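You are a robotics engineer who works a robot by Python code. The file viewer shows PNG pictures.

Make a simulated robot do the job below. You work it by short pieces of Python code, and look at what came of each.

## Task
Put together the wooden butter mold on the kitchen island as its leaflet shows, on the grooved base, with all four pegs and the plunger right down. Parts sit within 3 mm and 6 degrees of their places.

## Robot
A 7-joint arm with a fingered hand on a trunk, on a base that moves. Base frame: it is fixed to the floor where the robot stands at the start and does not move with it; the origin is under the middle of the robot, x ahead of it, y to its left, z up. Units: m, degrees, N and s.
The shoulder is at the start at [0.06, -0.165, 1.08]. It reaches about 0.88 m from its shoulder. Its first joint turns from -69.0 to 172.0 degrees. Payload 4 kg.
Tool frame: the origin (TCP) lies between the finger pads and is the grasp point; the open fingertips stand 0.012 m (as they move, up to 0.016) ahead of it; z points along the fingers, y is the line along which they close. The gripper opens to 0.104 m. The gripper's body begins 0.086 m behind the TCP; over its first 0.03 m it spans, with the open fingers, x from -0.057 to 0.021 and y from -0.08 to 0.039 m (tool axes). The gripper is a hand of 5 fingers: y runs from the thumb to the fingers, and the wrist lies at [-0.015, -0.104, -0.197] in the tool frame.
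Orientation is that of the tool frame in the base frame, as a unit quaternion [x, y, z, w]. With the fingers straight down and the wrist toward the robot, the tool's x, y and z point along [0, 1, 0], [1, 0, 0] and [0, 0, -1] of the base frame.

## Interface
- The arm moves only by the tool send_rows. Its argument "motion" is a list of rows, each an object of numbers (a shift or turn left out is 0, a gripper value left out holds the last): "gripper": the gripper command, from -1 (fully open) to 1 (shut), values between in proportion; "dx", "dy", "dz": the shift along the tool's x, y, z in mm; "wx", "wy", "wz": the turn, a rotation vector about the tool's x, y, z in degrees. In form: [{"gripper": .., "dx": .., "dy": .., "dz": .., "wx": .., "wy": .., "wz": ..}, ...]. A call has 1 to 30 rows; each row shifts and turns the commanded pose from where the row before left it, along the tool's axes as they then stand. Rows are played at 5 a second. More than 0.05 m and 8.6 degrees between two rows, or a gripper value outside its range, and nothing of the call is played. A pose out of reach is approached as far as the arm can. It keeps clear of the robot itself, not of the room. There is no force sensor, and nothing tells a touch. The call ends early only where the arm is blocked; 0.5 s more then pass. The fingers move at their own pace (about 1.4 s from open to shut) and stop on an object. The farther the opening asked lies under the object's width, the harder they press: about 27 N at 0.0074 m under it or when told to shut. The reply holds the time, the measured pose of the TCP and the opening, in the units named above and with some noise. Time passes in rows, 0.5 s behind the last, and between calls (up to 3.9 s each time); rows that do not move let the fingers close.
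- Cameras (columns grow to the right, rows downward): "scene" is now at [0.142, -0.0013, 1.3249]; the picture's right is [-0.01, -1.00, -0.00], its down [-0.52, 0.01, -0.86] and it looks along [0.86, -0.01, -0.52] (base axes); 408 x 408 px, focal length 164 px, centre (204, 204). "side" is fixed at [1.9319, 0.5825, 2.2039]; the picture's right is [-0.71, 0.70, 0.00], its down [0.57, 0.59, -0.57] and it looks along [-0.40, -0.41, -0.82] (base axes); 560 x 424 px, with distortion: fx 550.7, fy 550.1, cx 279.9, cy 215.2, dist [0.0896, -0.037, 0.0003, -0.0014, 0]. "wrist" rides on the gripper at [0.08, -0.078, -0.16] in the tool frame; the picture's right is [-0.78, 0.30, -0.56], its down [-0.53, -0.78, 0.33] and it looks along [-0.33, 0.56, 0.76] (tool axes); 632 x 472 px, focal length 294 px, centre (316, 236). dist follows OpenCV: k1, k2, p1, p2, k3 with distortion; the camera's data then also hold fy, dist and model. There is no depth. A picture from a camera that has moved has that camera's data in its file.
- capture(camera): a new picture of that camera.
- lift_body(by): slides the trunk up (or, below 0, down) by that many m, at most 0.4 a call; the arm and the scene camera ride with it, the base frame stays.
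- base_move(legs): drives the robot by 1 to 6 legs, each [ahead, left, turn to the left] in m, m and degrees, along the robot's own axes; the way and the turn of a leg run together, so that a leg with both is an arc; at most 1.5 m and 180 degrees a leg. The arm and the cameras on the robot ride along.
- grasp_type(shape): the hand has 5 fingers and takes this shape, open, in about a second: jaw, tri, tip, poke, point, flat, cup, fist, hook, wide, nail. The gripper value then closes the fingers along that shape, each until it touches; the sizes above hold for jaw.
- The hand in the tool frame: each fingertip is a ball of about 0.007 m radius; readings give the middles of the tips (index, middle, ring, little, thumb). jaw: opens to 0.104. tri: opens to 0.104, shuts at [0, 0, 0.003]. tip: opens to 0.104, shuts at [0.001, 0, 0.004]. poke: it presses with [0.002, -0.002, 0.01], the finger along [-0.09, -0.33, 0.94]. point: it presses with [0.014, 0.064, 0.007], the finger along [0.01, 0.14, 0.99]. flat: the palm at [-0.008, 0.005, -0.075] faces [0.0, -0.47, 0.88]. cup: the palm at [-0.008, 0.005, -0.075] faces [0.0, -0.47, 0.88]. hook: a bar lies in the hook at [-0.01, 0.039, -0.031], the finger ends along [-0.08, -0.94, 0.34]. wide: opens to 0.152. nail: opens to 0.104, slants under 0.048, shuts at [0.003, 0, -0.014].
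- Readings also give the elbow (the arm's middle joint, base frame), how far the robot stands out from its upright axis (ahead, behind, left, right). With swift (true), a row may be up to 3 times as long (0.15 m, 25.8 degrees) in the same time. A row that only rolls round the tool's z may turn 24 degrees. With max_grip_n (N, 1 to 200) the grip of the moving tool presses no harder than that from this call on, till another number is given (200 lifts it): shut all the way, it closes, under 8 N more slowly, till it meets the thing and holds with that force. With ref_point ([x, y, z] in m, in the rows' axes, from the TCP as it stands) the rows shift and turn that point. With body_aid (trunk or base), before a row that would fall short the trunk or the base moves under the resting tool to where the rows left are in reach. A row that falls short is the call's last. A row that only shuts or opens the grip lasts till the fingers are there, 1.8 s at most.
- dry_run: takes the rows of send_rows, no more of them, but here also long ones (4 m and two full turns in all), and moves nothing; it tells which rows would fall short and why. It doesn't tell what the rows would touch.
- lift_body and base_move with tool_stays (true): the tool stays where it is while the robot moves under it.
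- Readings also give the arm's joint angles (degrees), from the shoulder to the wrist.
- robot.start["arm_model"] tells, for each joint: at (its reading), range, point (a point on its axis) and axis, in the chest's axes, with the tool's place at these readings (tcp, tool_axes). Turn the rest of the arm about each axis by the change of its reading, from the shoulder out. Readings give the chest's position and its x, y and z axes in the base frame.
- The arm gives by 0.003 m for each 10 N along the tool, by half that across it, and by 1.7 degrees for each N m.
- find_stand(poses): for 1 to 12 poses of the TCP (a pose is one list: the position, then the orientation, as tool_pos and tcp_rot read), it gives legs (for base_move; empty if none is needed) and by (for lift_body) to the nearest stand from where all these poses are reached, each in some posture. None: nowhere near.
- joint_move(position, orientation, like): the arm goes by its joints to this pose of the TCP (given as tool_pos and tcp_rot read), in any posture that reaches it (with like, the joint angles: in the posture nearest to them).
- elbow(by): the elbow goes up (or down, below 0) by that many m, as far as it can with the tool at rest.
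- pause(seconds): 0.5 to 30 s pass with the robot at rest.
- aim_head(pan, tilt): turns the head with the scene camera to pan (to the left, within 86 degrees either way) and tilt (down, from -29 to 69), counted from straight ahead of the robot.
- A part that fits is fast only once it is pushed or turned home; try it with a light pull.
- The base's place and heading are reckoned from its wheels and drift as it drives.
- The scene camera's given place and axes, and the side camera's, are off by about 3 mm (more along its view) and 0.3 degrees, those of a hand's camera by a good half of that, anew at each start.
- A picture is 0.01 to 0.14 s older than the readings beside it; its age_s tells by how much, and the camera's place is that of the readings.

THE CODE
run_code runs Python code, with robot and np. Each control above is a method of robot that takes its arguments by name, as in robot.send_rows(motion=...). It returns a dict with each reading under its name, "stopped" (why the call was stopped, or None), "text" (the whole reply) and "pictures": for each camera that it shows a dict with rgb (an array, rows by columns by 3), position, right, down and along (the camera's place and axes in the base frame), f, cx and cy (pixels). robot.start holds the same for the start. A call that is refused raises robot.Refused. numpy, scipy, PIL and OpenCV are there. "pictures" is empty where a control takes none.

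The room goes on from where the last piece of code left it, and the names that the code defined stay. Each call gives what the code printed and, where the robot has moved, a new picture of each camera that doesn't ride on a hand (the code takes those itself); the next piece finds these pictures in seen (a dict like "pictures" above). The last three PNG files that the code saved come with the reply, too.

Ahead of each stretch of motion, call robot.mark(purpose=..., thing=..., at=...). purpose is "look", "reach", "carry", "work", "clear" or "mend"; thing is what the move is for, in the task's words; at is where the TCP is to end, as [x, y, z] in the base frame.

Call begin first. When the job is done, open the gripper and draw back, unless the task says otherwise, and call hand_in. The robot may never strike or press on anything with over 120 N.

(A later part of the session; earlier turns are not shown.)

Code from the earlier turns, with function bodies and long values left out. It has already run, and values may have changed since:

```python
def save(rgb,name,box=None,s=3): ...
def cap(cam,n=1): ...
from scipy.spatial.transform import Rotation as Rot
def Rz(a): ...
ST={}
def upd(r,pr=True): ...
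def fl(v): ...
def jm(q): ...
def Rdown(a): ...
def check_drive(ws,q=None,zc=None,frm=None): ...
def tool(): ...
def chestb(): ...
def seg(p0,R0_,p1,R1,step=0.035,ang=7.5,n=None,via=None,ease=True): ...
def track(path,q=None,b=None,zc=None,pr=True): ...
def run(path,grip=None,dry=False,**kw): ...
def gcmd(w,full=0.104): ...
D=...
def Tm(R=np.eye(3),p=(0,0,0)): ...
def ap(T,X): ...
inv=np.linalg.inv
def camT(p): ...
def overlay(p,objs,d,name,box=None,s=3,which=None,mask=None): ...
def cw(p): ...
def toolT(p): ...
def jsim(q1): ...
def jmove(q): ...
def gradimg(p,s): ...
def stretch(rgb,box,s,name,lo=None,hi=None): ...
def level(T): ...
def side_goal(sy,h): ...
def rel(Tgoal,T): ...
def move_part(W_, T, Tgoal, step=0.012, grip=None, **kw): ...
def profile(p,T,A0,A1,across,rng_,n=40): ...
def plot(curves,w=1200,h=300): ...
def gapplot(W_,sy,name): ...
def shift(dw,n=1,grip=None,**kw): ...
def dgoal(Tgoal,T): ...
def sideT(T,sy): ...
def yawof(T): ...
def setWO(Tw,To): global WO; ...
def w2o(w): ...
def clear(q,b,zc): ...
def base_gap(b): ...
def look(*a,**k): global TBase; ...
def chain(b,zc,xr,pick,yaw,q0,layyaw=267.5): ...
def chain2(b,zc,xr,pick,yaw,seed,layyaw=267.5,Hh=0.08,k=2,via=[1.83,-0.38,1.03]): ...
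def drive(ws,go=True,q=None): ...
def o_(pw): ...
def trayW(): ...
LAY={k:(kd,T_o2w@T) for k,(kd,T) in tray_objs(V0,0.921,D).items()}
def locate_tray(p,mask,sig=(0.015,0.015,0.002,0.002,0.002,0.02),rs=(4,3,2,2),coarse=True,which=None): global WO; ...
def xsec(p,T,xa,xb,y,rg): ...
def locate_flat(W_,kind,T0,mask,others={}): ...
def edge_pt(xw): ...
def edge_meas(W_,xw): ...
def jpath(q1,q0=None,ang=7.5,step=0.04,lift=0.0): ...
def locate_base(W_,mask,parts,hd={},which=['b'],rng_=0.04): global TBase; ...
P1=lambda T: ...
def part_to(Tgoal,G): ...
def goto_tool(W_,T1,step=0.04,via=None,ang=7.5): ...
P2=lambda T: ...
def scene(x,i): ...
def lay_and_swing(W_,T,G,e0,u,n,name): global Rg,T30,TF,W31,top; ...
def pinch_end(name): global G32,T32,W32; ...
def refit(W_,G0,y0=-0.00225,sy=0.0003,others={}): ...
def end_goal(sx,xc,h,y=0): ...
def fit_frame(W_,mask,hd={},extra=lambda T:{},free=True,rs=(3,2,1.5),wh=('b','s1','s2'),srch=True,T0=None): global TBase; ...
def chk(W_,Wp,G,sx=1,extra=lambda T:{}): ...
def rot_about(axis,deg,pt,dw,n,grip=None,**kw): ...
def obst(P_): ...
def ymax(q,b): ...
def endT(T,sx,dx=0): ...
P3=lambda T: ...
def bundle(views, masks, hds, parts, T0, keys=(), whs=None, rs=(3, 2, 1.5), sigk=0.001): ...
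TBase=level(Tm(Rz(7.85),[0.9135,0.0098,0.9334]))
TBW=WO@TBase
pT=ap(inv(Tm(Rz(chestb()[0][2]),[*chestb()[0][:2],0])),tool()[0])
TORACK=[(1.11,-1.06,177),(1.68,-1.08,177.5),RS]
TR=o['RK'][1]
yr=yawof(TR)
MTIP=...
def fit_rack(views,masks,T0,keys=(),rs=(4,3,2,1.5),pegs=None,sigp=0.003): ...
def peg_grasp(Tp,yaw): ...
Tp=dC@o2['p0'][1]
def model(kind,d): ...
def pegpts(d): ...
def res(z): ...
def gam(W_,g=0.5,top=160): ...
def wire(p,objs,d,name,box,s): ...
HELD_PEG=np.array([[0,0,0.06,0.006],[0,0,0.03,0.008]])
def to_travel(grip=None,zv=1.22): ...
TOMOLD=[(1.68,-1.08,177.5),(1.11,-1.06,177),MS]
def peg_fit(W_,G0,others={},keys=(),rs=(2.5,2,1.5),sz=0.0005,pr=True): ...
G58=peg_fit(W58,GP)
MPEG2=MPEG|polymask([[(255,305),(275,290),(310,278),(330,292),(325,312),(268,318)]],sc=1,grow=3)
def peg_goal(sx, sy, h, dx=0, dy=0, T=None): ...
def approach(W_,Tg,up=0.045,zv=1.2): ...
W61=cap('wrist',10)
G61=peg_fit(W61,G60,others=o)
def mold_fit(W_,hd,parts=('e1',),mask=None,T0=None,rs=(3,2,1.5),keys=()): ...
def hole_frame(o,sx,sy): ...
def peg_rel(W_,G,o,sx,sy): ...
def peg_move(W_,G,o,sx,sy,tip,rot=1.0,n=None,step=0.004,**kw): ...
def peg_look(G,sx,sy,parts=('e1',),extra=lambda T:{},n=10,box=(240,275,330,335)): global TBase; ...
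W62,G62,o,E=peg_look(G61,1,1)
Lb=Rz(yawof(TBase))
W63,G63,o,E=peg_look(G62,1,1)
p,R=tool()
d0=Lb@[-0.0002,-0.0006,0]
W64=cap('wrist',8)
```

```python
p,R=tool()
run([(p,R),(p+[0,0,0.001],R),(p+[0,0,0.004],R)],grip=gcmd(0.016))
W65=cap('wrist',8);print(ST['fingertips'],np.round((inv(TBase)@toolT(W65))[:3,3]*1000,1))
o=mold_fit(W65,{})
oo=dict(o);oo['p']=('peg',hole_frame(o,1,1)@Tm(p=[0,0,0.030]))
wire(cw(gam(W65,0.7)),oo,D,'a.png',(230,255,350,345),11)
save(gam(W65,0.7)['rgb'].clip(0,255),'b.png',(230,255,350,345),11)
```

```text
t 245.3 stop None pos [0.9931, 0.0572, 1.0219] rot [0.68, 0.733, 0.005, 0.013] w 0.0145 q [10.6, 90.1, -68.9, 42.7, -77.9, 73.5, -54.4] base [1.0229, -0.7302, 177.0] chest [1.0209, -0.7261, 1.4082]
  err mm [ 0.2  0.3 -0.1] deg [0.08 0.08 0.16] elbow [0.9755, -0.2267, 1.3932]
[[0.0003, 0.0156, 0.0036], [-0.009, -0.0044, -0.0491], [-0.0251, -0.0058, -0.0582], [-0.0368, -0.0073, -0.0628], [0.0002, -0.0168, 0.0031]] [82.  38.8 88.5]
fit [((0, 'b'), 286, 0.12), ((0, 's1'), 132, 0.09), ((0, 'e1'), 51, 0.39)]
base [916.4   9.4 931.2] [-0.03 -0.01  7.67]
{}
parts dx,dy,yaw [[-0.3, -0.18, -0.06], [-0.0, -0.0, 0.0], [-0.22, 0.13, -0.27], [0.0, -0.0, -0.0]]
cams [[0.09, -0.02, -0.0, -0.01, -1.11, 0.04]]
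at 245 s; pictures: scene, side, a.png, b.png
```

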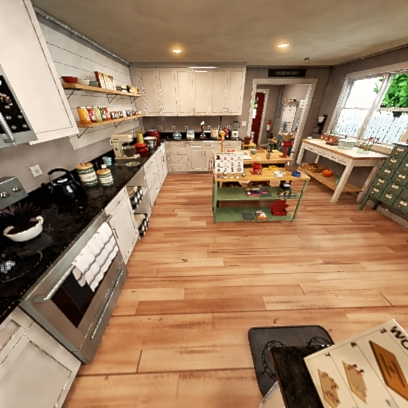

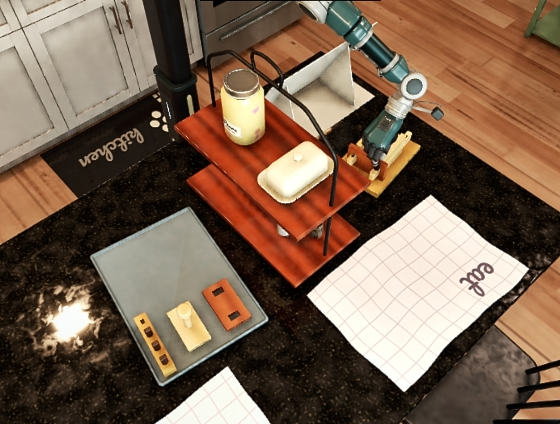

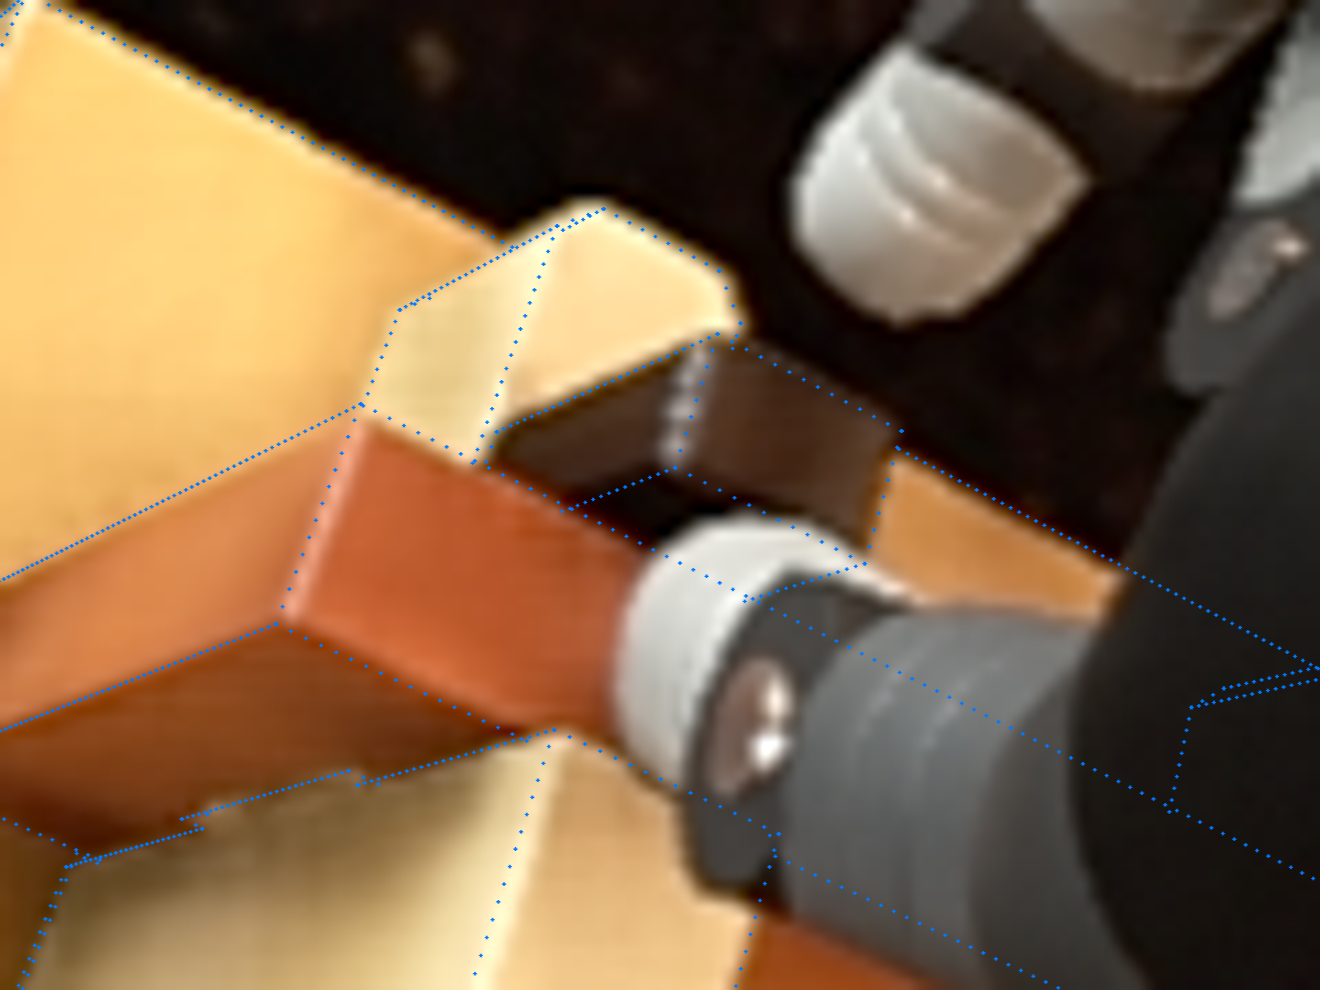

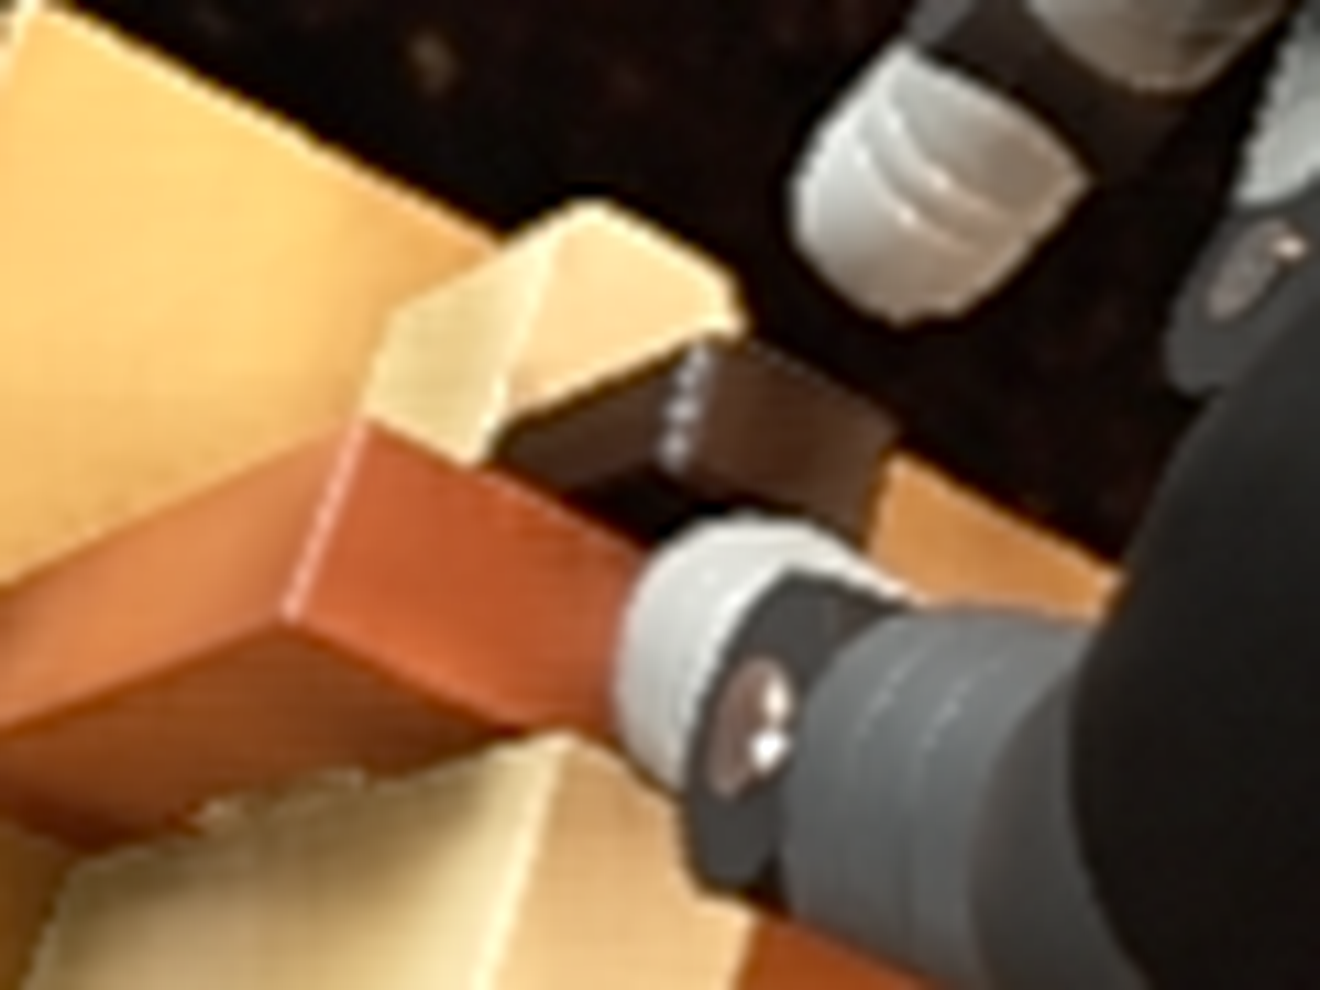

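```python
HELD=np.zeros((0,4))
robot.mark(purpose='clear',thing='first peg',at=fl(o_((0.94,-0.09,1.292))))
def lift_travel(grip=None,up=(0.012,0.035),zv=1.24):
    b,zc=chestb();p2=ap(Tm(Rz(b[2]),[b[0],b[1],0]),pT);p2[2]=1.292;p,R=tool();p1=p+[0,0,up[-1]]
    a=seg(p1,R,p2,Rdown(b[2]-151.4),step=0.04,via=[p[0],p[1],zv])
    path=[(p+[0,0,z],R) for z in up]+a[1:] if np.linalg.norm(a[1][0]-p1)<0.05 else [(p+[0,0,z],R) for z in up]+a
    track(path);return run(path,grip=grip)
lift_travel(gcmd(0.024))
robot.mark(purpose='reach',thing='second peg',at=fl(o_(ap(LAY['RK'][1],[-0.02,0,0.067]))))
legs=check_drive([w2o(w) for w in TORACK],frm=chestb()[0])
```

```text
track n 12 err 0.0001 clear 0.092 ('up', 21) at 3 jm 8 qend [ 15. 139. -57. 103. -75.  78. -50.]
t 248.3 stop None pos [0.9101, -0.0895, 1.2912] rot [0.533, 0.846, 0.001, 0.003] w 0.021 q [17.5, 138.3, -56.4, 103.1, -77.0, 81.0, -49.2] base [1.0229, -0.7302, 177.0] chest [1.0206, -0.7263, 1.4073]
  err mm [-2.   1.  -0.8] deg [-0.09 -0.35  0.08] elbow [1.0458, -0.3308, 1.6441]
leg [-0.077  0.323  0.241] min clear 0.096 ('leaf', 23) at 7 base gap 0.05 ymin -1.053
leg [-0.57  -0.007  0.5  ] min clear 0.088 ('arch', 16) at 14 base gap 0.372 ymin -1.072
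leg [-0.258 -0.318  0.5  ] min clear 0.153 ('arch', 16) at 0 base gap 0.05 ymin -1.072
at 248 s; pictures: scene, side
```

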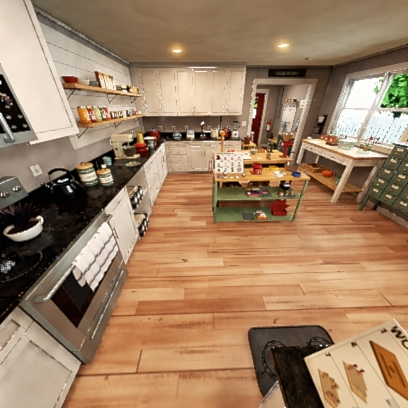

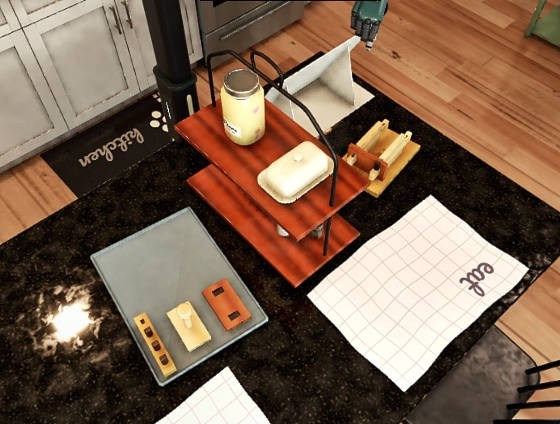

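```python
def rack_hover(j):
    global o,TR,Wh,Tp,yr
    W_=cap('wrist',5);o=locate_tray(cw(W_),MTIP,which=['PL','RK']);TR=level(o['RK'][1]);yr=yawof(TR)
    overlay(cw(W_),o,D,'b.png',(0,170,220,380),4)
    pg=ap(TR,[(j-1.5)*0.04,0,0]);ph=np.array([pg[0],pg[1],1.016]);p,R=tool()
    path=seg(p,R,ph,Rdown(yr),step=0.04,via=[ph[0],ph[1]-0.01,1.16]);qs=track(path)
    if min(jm(q) for q in qs)<3 or abs(TR[2,3]-0.921)>0.004: print('check first');return
    run(path,grip=gcmd(0.024));print(ST['fingertips'])
    Wh=cap('wrist',8);Tp=peg_in_rack(Wh,j)
def peg_in_rack(W_,j):
    global TR
    x,scn=fit_rack([W_],[MTIP],TR);p,o2,d,wh,m=scn(x,0);dC=camT(cw(W_))@inv(camT(p));Tp=dC@o2['p%d'%j][1];TR=level(dC@o2['RK'][1])
    print('peg in tool',np.round((inv(toolT(W_))@Tp)[:3,3]*1000,1),np.round((inv(toolT(W_))@Tp)[:3,0],3))
    overlay(p,o2,d,'a.png',(220,190,370,380),6,mask=m);return Tp
PEGS=[1,2,3]
drive(TORACK)
rack_hover(1)
```

```text
leg [-0.077  0.323  0.241] min clear 0.096 ('leaf', 23) at 7 base gap 0.05 ymin -1.053
leg [-0.57  -0.007  0.5  ] min clear 0.088 ('arch', 16) at 14 base gap 0.372 ymin -1.072
leg [-0.258 -0.318  0.5  ] min clear 0.153 ('arch', 16) at 0 base gap 0.05 ymin -1.072
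t 256.8 stop None pos [1.8058, -0.1375, 1.2901] rot [0.525, 0.851, -0.001, 0.0] w 0.0213 q [17.6, 138.3, -56.5, 103.2, -76.9, 80.9, -49.0] base [1.9304, -0.7813, 178.2] chest [1.93, -0.7719, 1.408]
fit [((0, 'PL'), 63, 0.18), ((0, 'RK'), 98, 0.1)]
  drift [10.2 -4.3  4.7] [-0.01  0.2  -0.14]
  robot in world [ 1.951 -0.776] 178.1
track n 10 err 0.0 clear 0.011 ('rack', 22) at 9 jm 12 qend [  11.  101.  -74.   75. -114.   32.  -70.]
check first
at 257 s; pictures: scene, side, b.png
```

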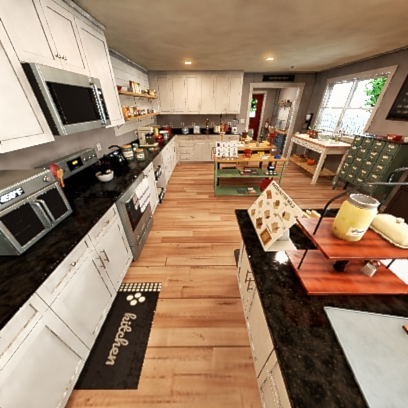

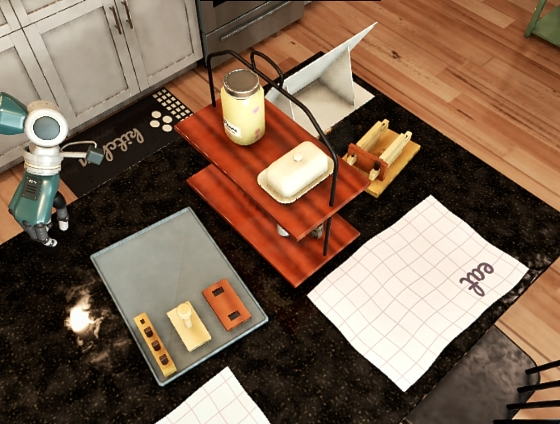

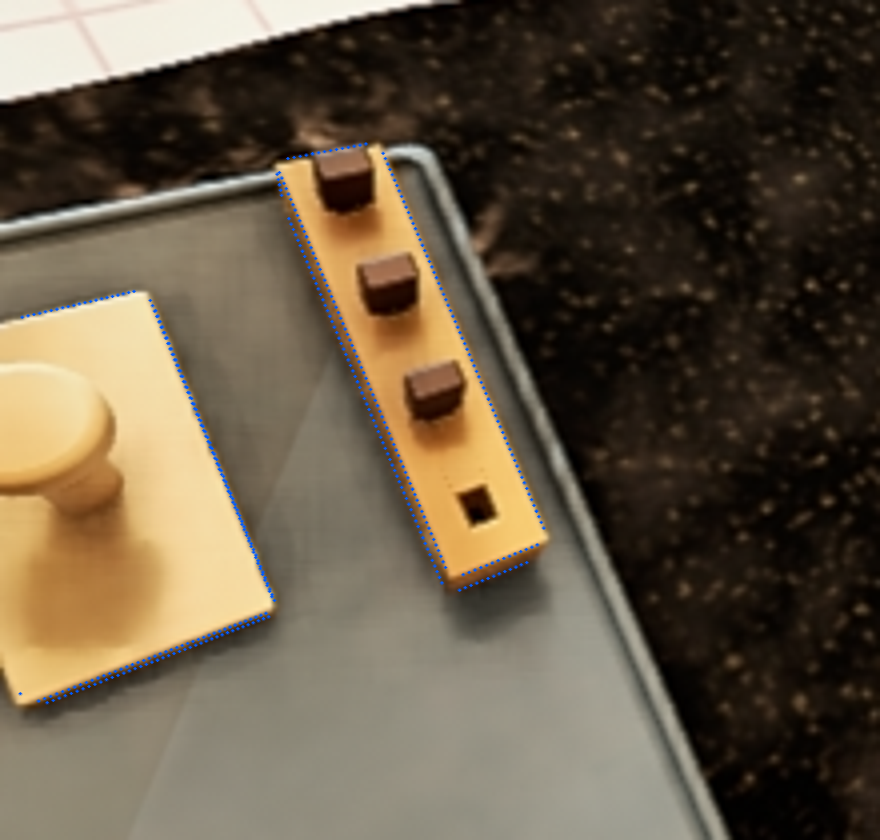

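```python
def rack_hover(j):
    global o,TR,Wh,Tp,yr
    W_=cap('wrist',5);o=locate_tray(cw(W_),MTIP,which=['PL','RK'],sig=(0.015,0.015,0.0003,0.001,0.001,0.02));TR=level(o['RK'][1]);yr=yawof(TR)
    overlay(cw(W_),o,D,'b.png',(0,170,220,380),4)
    pg=ap(TR,[(j-1.5)*0.04,0,0]);ph=np.array([pg[0],pg[1],1.018]);p,R=tool()
    path=seg(p,R,ph,Rdown(yr),step=0.04,via=[ph[0],ph[1]-0.01,1.16]);qs=track(path)
    if min(jm(q) for q in qs)<3 or abs(TR[2,3]-0.921)>0.004: print('check first');return
    run(path,grip=gcmd(0.024));print(ST['fingertips'])
    Wh=cap('wrist',8);Tp=peg_in_rack(Wh,j)
rack_hover(1)
```

```text
fit [((0, 'PL'), 63, 0.14), ((0, 'RK'), 55, 0.23)]
  drift [0.  0.4 3.1] [ 0.02  0.02 -0.01]
  robot in world [ 1.951 -0.776] 178.1
track n 10 err 0.0 clear 0.013 ('rack', 22) at 9 jm 12 qend [  11.  102.  -74.   75. -114.   32.  -70.]
t 259.4 stop None pos [1.7662, 0.0001, 1.0187] rot [0.093, 0.996, 0.002, 0.002] w 0.0213 q [10.2, 102.7, -73.1, 76.0, -114.7, 31.9, -69.2] base [1.9306, -0.7812, 178.2] chest [1.9296, -0.7714, 1.408]
  err mm [0.9 0.1 0.7] deg [ 0.21 -0.25  0.01] elbow [1.8892, -0.276, 1.4624]
[[-0.0001, 0.0188, 0.004], [-0.0086, -0.004, -0.0474], [-0.0246, -0.0069, -0.0558], [-0.0365, -0.0085, -0.0626], [-0.0004, -0.0203, 0.0028]]
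fit [((0, 'RK'), 181, 0.09), ((0, 'p1'), 31, 0.21), ((0, 'p2'), 21, 0.11), ((0, 'p3'), 24, 0.26)]
rack [1768.8   21.4  922.8] 79.34 {}
pegs [[0.0, -0.0, -0.0], [0.4, 0.31, -4.42], [-0.33, 0.9, -4.02], [0.65, 0.32, -1.63]]
cams [[0.11, -0.02, -0.19, 0.4, 0.03, 0.05]]
peg in tool [ 1.9 -0.4 25.6] [-0.078  0.997  0.011]
at 259 s; pictures: scene, side, b.png, a.png
```

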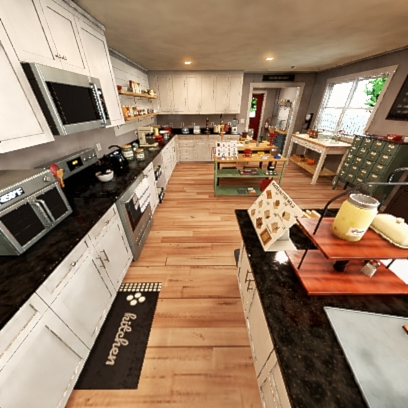

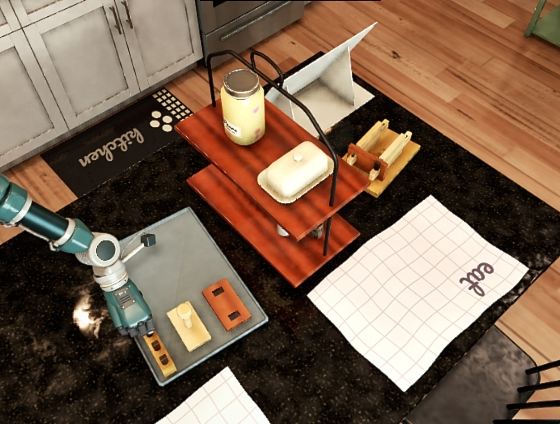

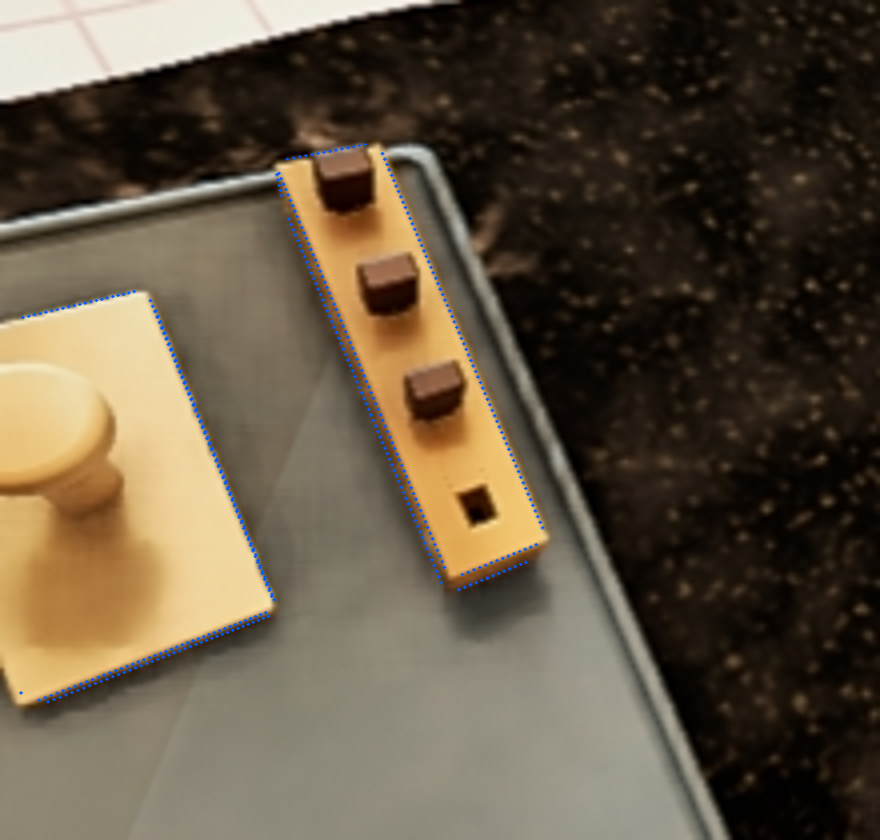

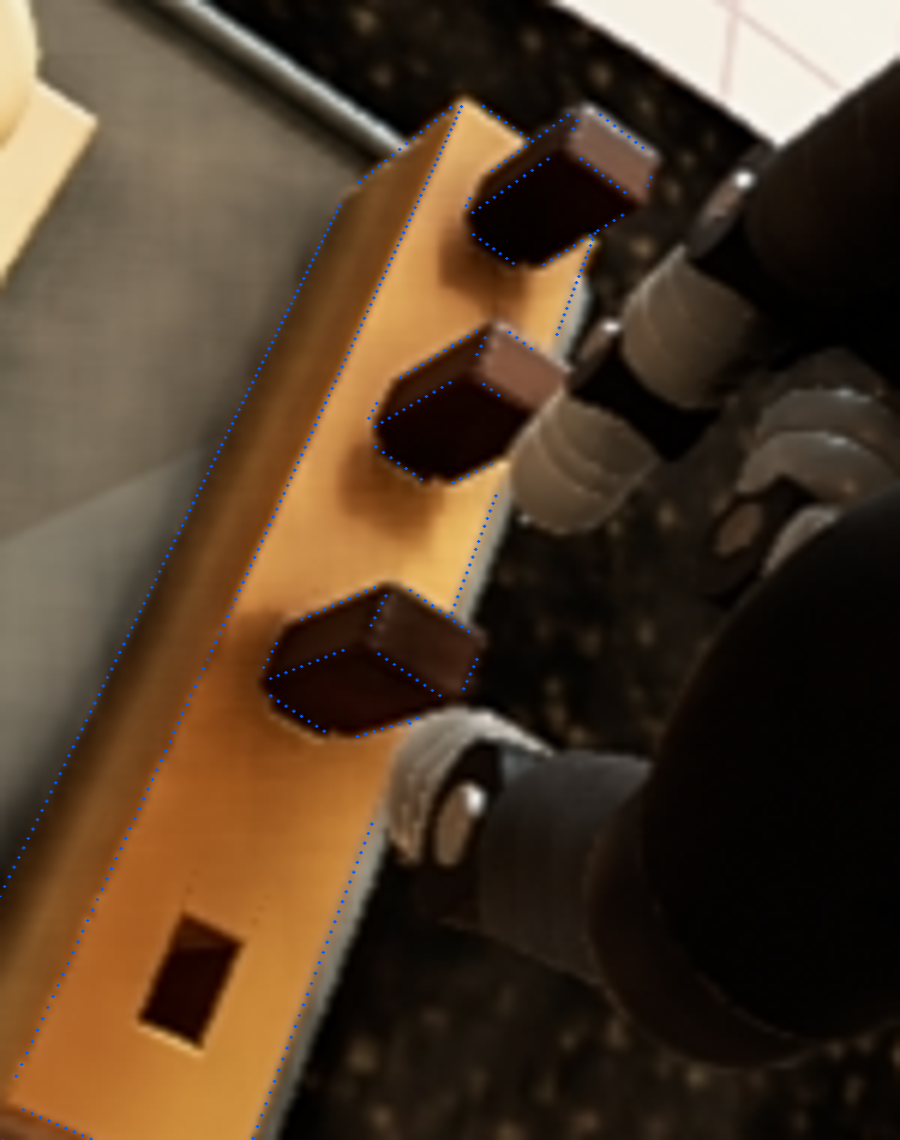

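```python
def peg_pick(j,name,at):
    global Wg,Gp,Wl,HELD
    R=Rdown(yr-0.5);Tg=Tm(R,Tp[:3,3]-R@[0.0005,-0.0007,-0.0053])
    run(goto_tool(Wh,Tg,step=0.013))
    Wg=cap('wrist',6);T=peg_in_rack(Wg,j);e=(inv(toolT(Wg))@T)[:3,3]*1000-[0.5,-0.7,-5.3]
    if np.abs(e).max()>3.5: print('check first',e);return False
    upd(robot.send_rows(motion=[{'dx':float(e[0]),'dy':float(e[1]),'dz':float(e[2]),'gripper':gcmd(0.016)},{'gripper':1}],max_grip_n=10));print(ST['fingertips'])
    f=ST['fingertips']
    if not 0.0185<f[0][1]-f[4][1]<0.0235: print('grip?');return False
    robot.mark(purpose='carry',thing=name,at=fl(o_(ap(TBW,at))))
    p,R=tool();run([(p+[0,0,z],R) for z in (0.004,0.011,0.020,0.031,0.044,0.060,0.072)]);print(ST['fingertips']);HELD=HELD_PEG
    Wl=cap('wrist',8);Gp=peg_fit(Wl,G58);wire(cw(gam(Wl)),{'o':('peg',toolT(Wl)@Gp)},D,'b.png',(225,250,345,350),9);PEGS.remove(j);return True
peg_pick(1,'second peg',[0.081,-0.04,0.085])
```

```text
t 260.6 stop None pos [1.765, 0.0007, 0.9879] rot [0.093, 0.996, 0.0, -0.002] w 0.0213 q [9.7, 98.0, -73.3, 72.1, -117.2, 30.8, -67.1] base [1.9306, -0.7811, 178.2] chest [1.9287, -0.7698, 1.4085]
  err mm [ 0.  -0.1  0.2] deg [-0.04  0.04  0.4 ] elbow [1.8846, -0.2725, 1.437]
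fit [((0, 'RK'), 174, 0.1), ((0, 'p1'), 27, 0.16), ((0, 'p2'), 7, 0.08), ((0, 'p3'), 22, 0.2)]
rack [1767.7   21.4  922.9] 79.19 {}
pegs [[-0.0, -0.0, -0.0], [0.59, 0.06, -1.98], [0.49, 0.24, -0.49], [0.55, 0.4, -2.39]]
cams [[-0.06, 0.13, 0.12, 0.33, 0.01, 0.08]]
peg in tool [-0.4 -0.4 -6.6] [-0.036  0.999  0.008]
t 262.2 stop None pos [1.765, 0.0014, 0.9882] rot [0.093, 0.996, 0.001, -0.002] w 0.0047 q [9.6, 98.2, -73.5, 72.2, -117.0, 30.5, -67.1] base [1.9306, -0.7811, 178.2] chest [1.9288, -0.7697, 1.4085]
[[0.0006, 0.0089, 0.0051], [-0.0078, -0.0037, -0.0528], [-0.0255, -0.0067, -0.0607], [-0.0363, -0.0085, -0.0664], [0.0004, -0.0112, 0.0035]]
t 264.1 stop None pos [1.7658, 0.0014, 1.0613] rot [0.093, 0.996, 0.001, -0.003] w 0.0056 q [12.6, 108.1, -73.6, 79.6, -110.1, 32.7, -73.6] base [1.9306, -0.7812, 178.2] chest [1.9287, -0.77, 1.4086]
  err mm [0.8 0.  1.1] deg [0.01 0.11 0.  ] elbow [1.8987, -0.2849, 1.4971]
[[0.002, 0.0086, 0.0038], [-0.0075, -0.0017, -0.0588], [-0.0244, -0.004, -0.0661], [-0.037, -0.0061, -0.0712], [0.0005, -0.0123, 0.0029]]
fit [((0, 'o'), 33, 0.36)]
  top [-0.03 -1.28 -4.43] tip [ 1.49 -3.24 65.53] yaw 6.0 {}
at 264 s; pictures: scene, side, a.png, b.png
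```

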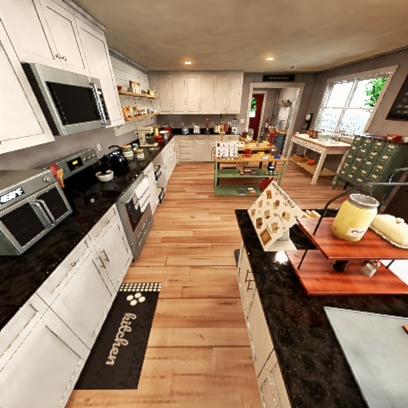

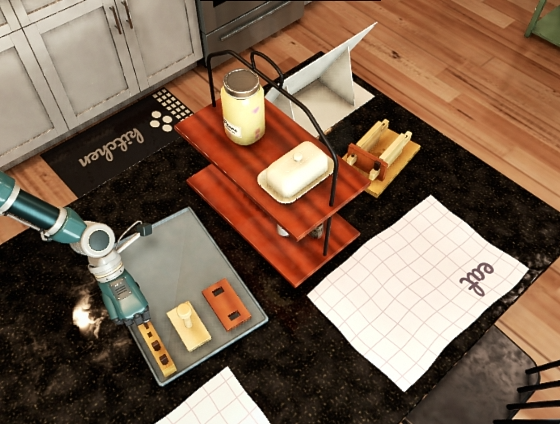

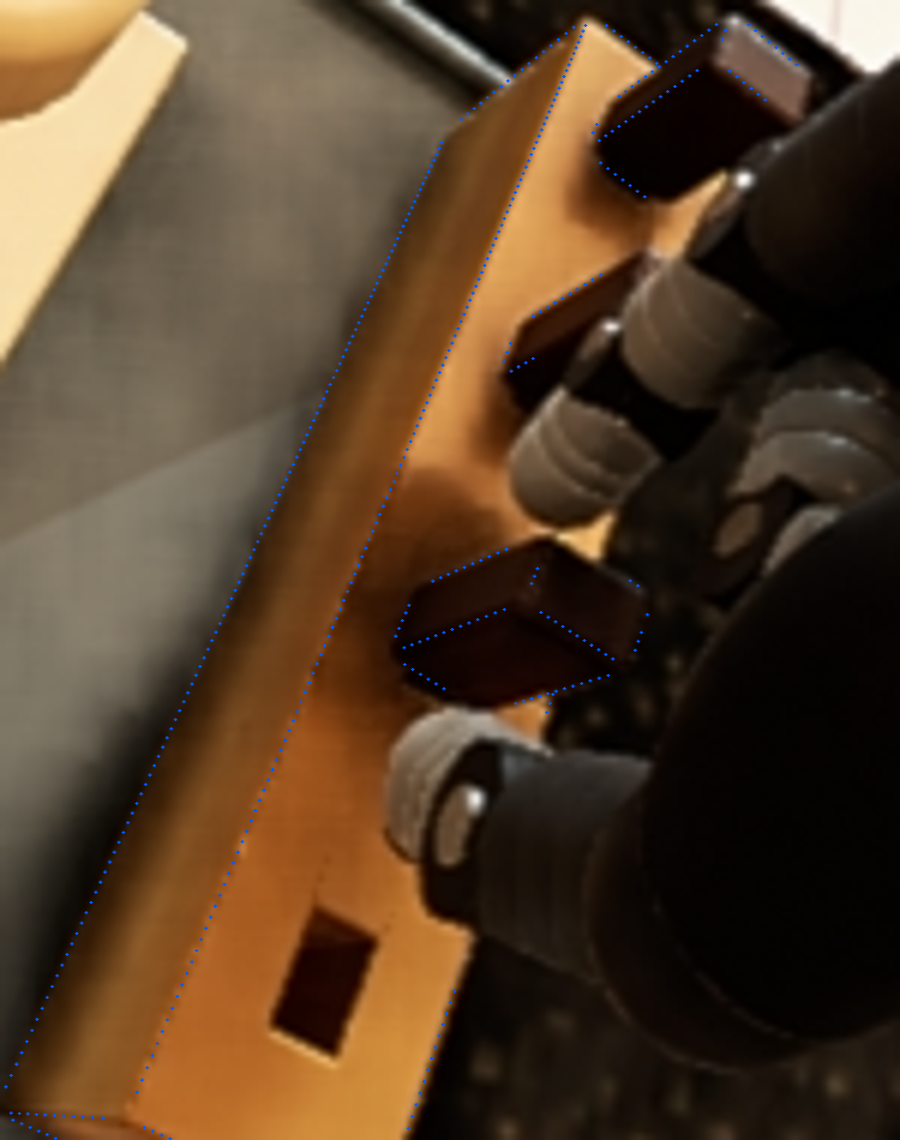

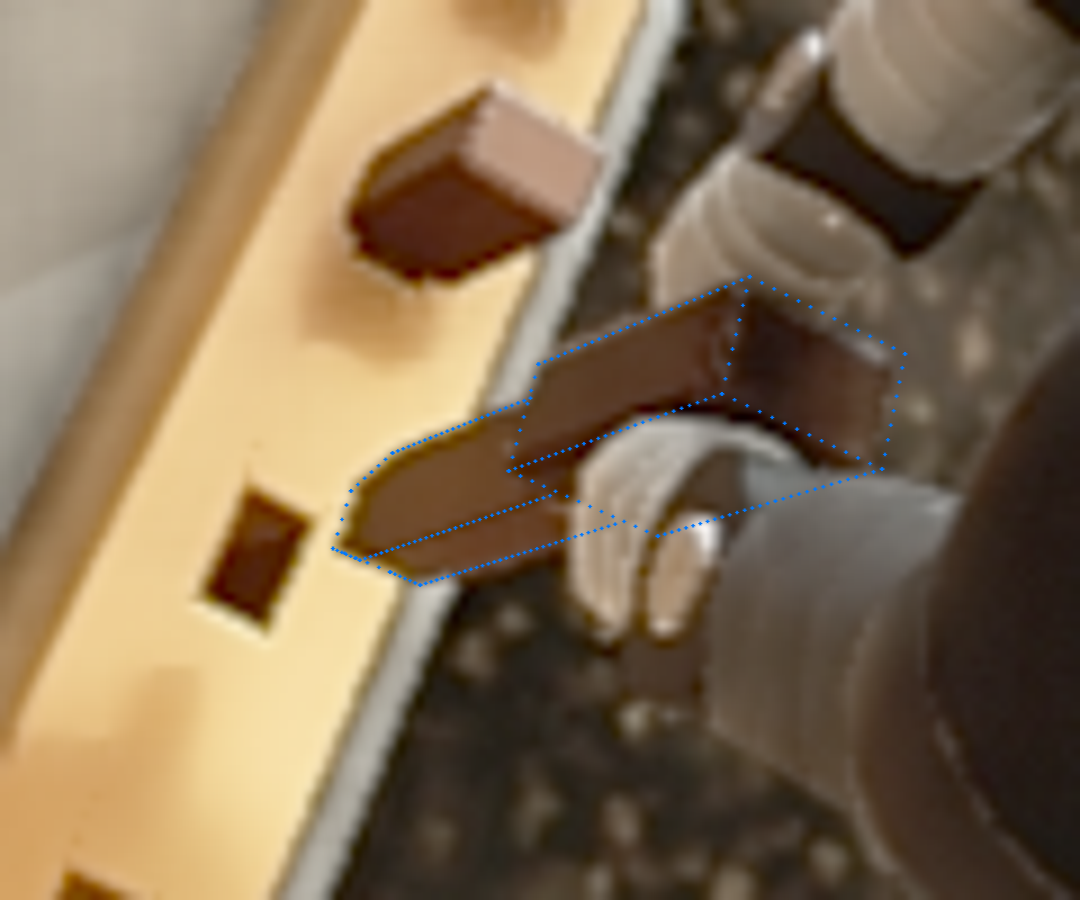

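```python
PL1=lambda T:{'g1':('peg',peg_goal(1,1,-0.040,T=T))}
def peg_carry(G,sx,sy,parts=P3,extra=lambda T:{},which=['b','s1','s2','e1'],way=None):
    global o,Wt
    to_travel();r=drive(way or TOMOLD)
    if r['stopped']: print(r['text']);return None
    Wt=cap('wrist',8);G=peg_fit(Wt,G)
    o=locate_base(Wt,MPEG2,lambda T:dict(parts(T),**extra(T)),which=which,rng_=0.03)
    o['o']=('peg',toolT(Wt)@G);wire(cw(gam(Wt,0.7)),o,D,'c.png',(20,180,340,400),4);return G
Gp=peg_carry(Gp,1,-1,extra=PL1)
Tg=part_to(peg_goal(1,-1,0.006,dx=0.0025),Gp);path=approach(Wt,Tg);qs=track(path)
```

```text
track n 9 err 0.0 clear 0.022 ('rack', 24) at 0 jm 8 qend [ 16. 139. -57. 103. -76.  80. -49.]
t 266.3 stop None pos [1.8062, -0.138, 1.292] rot [0.527, 0.85, -0.003, 0.001] w 0.0057 q [17.0, 138.4, -56.4, 102.4, -76.0, 80.7, -49.6] base [1.9306, -0.7812, 178.2] chest [1.9295, -0.7706, 1.4078]
  err mm [-0.2 -1.1  0. ] deg [-0.35  0.08 -0.31] elbow [1.9414, -0.3724, 1.6424]
leg [ 0.259  0.315 -0.622] min clear 0.152 ('arch', 16) at 20 base gap 0.053 ymin -1.075
leg [ 0.57   0.007 -0.5  ] min clear 0.087 ('arch', 16) at 6 base gap 0.372 ymin -1.075
leg [ 0.077 -0.328  0.   ] min clear 0.044 ('leaf', 24) at 12 base gap 0.046 ymin -1.055
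t 275.1 stop None pos [0.9206, -0.0913, 1.2926] rot [0.536, 0.844, -0.002, 0.001] w 0.0056 q [16.9, 138.5, -56.3, 102.7, -76.1, 80.7, -49.4] base [1.0301, -0.7358, 176.8] chest [1.0292, -0.7274, 1.408]
fit [((0, 'o'), 37, 0.38)]
  top [ 1.5  -1.34 -4.54] tip [ 3.55 -4.5  65.36] yaw 3.1 {}
  coarse 0.8 0 -0.008 0.004
fit [((0, 'b'), 200, 0.17), ((0, 's1'), 141, 0.13), ((0, 's2'), 88, 0.22), ((0, 'e1'), 69, 0.35)]
  base p [919.5   9.1 933.7] axes x [0.992 0.123 0.003] y [-0.123  0.992 -0.001] z [-0.003  0.     1.   ]
  robot in world [ 1.059 -0.735] 176.7
track n 11 err 0.0001 clear 0.067 ('counter', 24) at 10 jm 10 qend [ 14. 105. -77.  74. -77.  69. -39.]
at 275 s; pictures: scene, side, c.png
```

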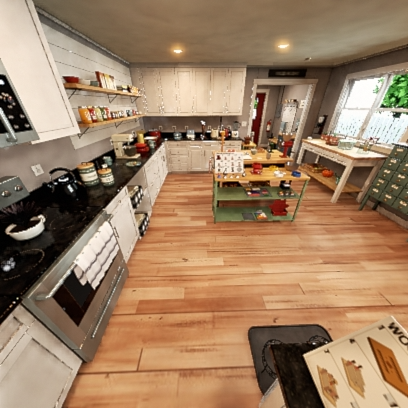

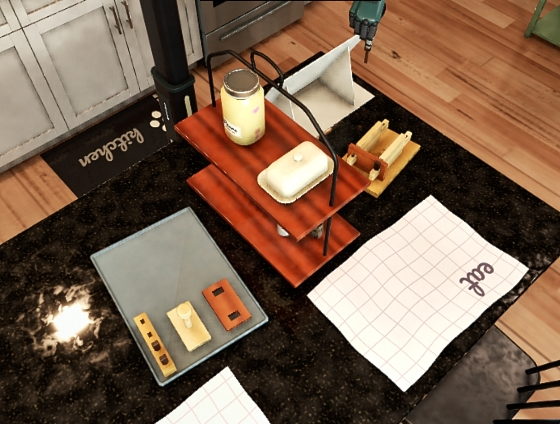

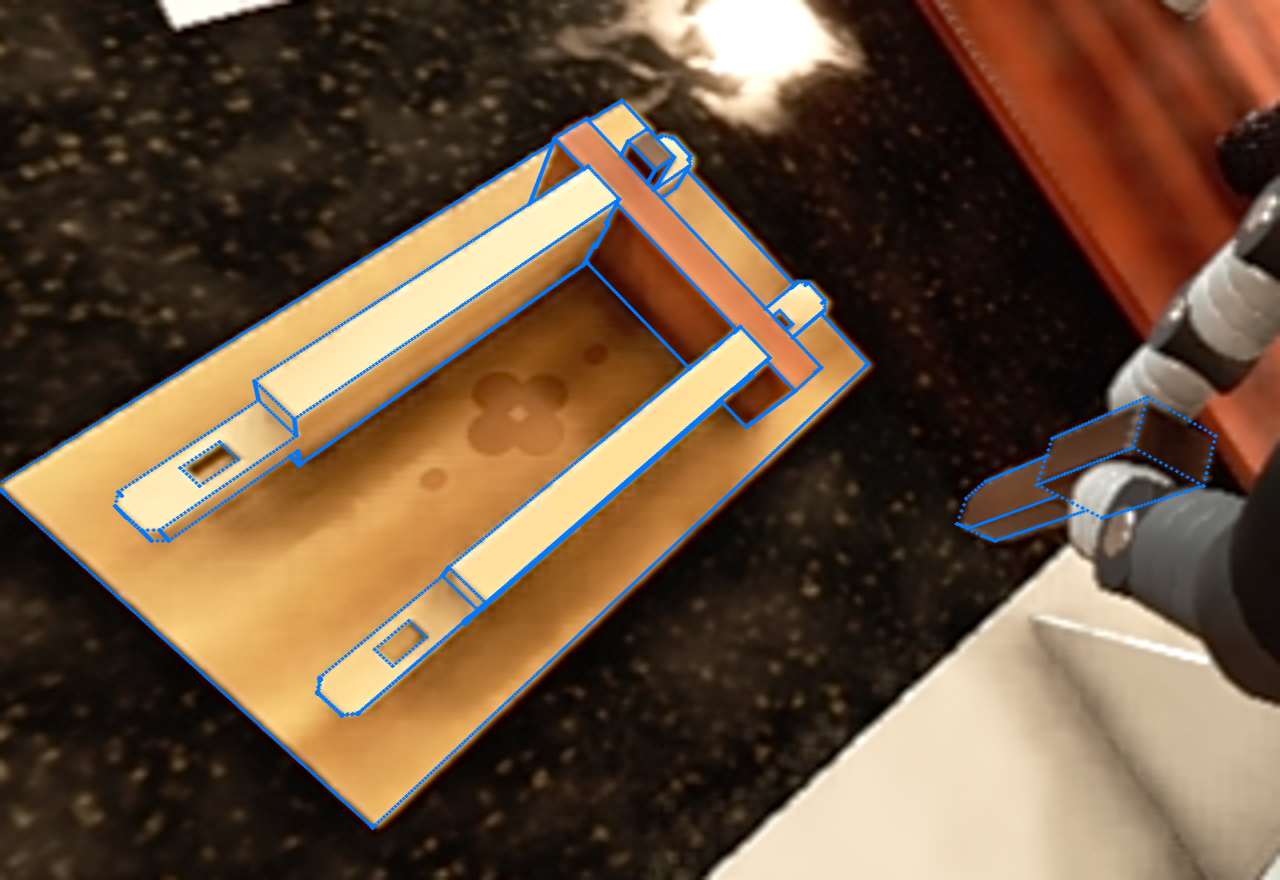

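```python
run(path)
W66,G66,o,E=peg_look(Gp,1,-1,extra=PL1)
```

```text
t 277.8 stop None pos [1.0086, -0.0208, 1.0514] rot [0.68, 0.732, 0.009, 0.025] w 0.0056 q [12.3, 105.9, -76.5, 74.5, -76.9, 68.3, -38.3] base [1.0299, -0.7356, 176.8] chest [1.0276, -0.7255, 1.4083]
  err mm [ 0.4  0.7 -1.3] deg [ 0.25 -0.17  0.04] elbow [1.0098, -0.2326, 1.4845]
fit [((0, 'o'), 36, 0.27)]
  top [ 1.56 -1.28 -4.63] tip [ 3.69 -5.12 65.23] yaw 4.0 {}
fit [((0, 'b'), 197, 0.06), ((0, 's1'), 111, 0.05), ((0, 's2'), 132, 0.06), ((0, 'e1'), 141, 0.46)]
base [920.7  10.  933. ] [-0.   -0.01  6.94]
{}
parts dx,dy,yaw [[-0.48, 0.17, 0.1], [-0.63, 0.29, 0.1], [-0.41, 0.19, 0.16], [0.0, 0.0, 0.0]]
cams [[0.03, 0.04, -0.03, -0.04, -0.05, -0.01]]
  tip vs hole [1.28 1.86 5.71] head foot [ 1.8   1.63 45.7 ] deg [0.34 0.74 1.01]
at 278 s; pictures: scene, side, a.png, b.png
```

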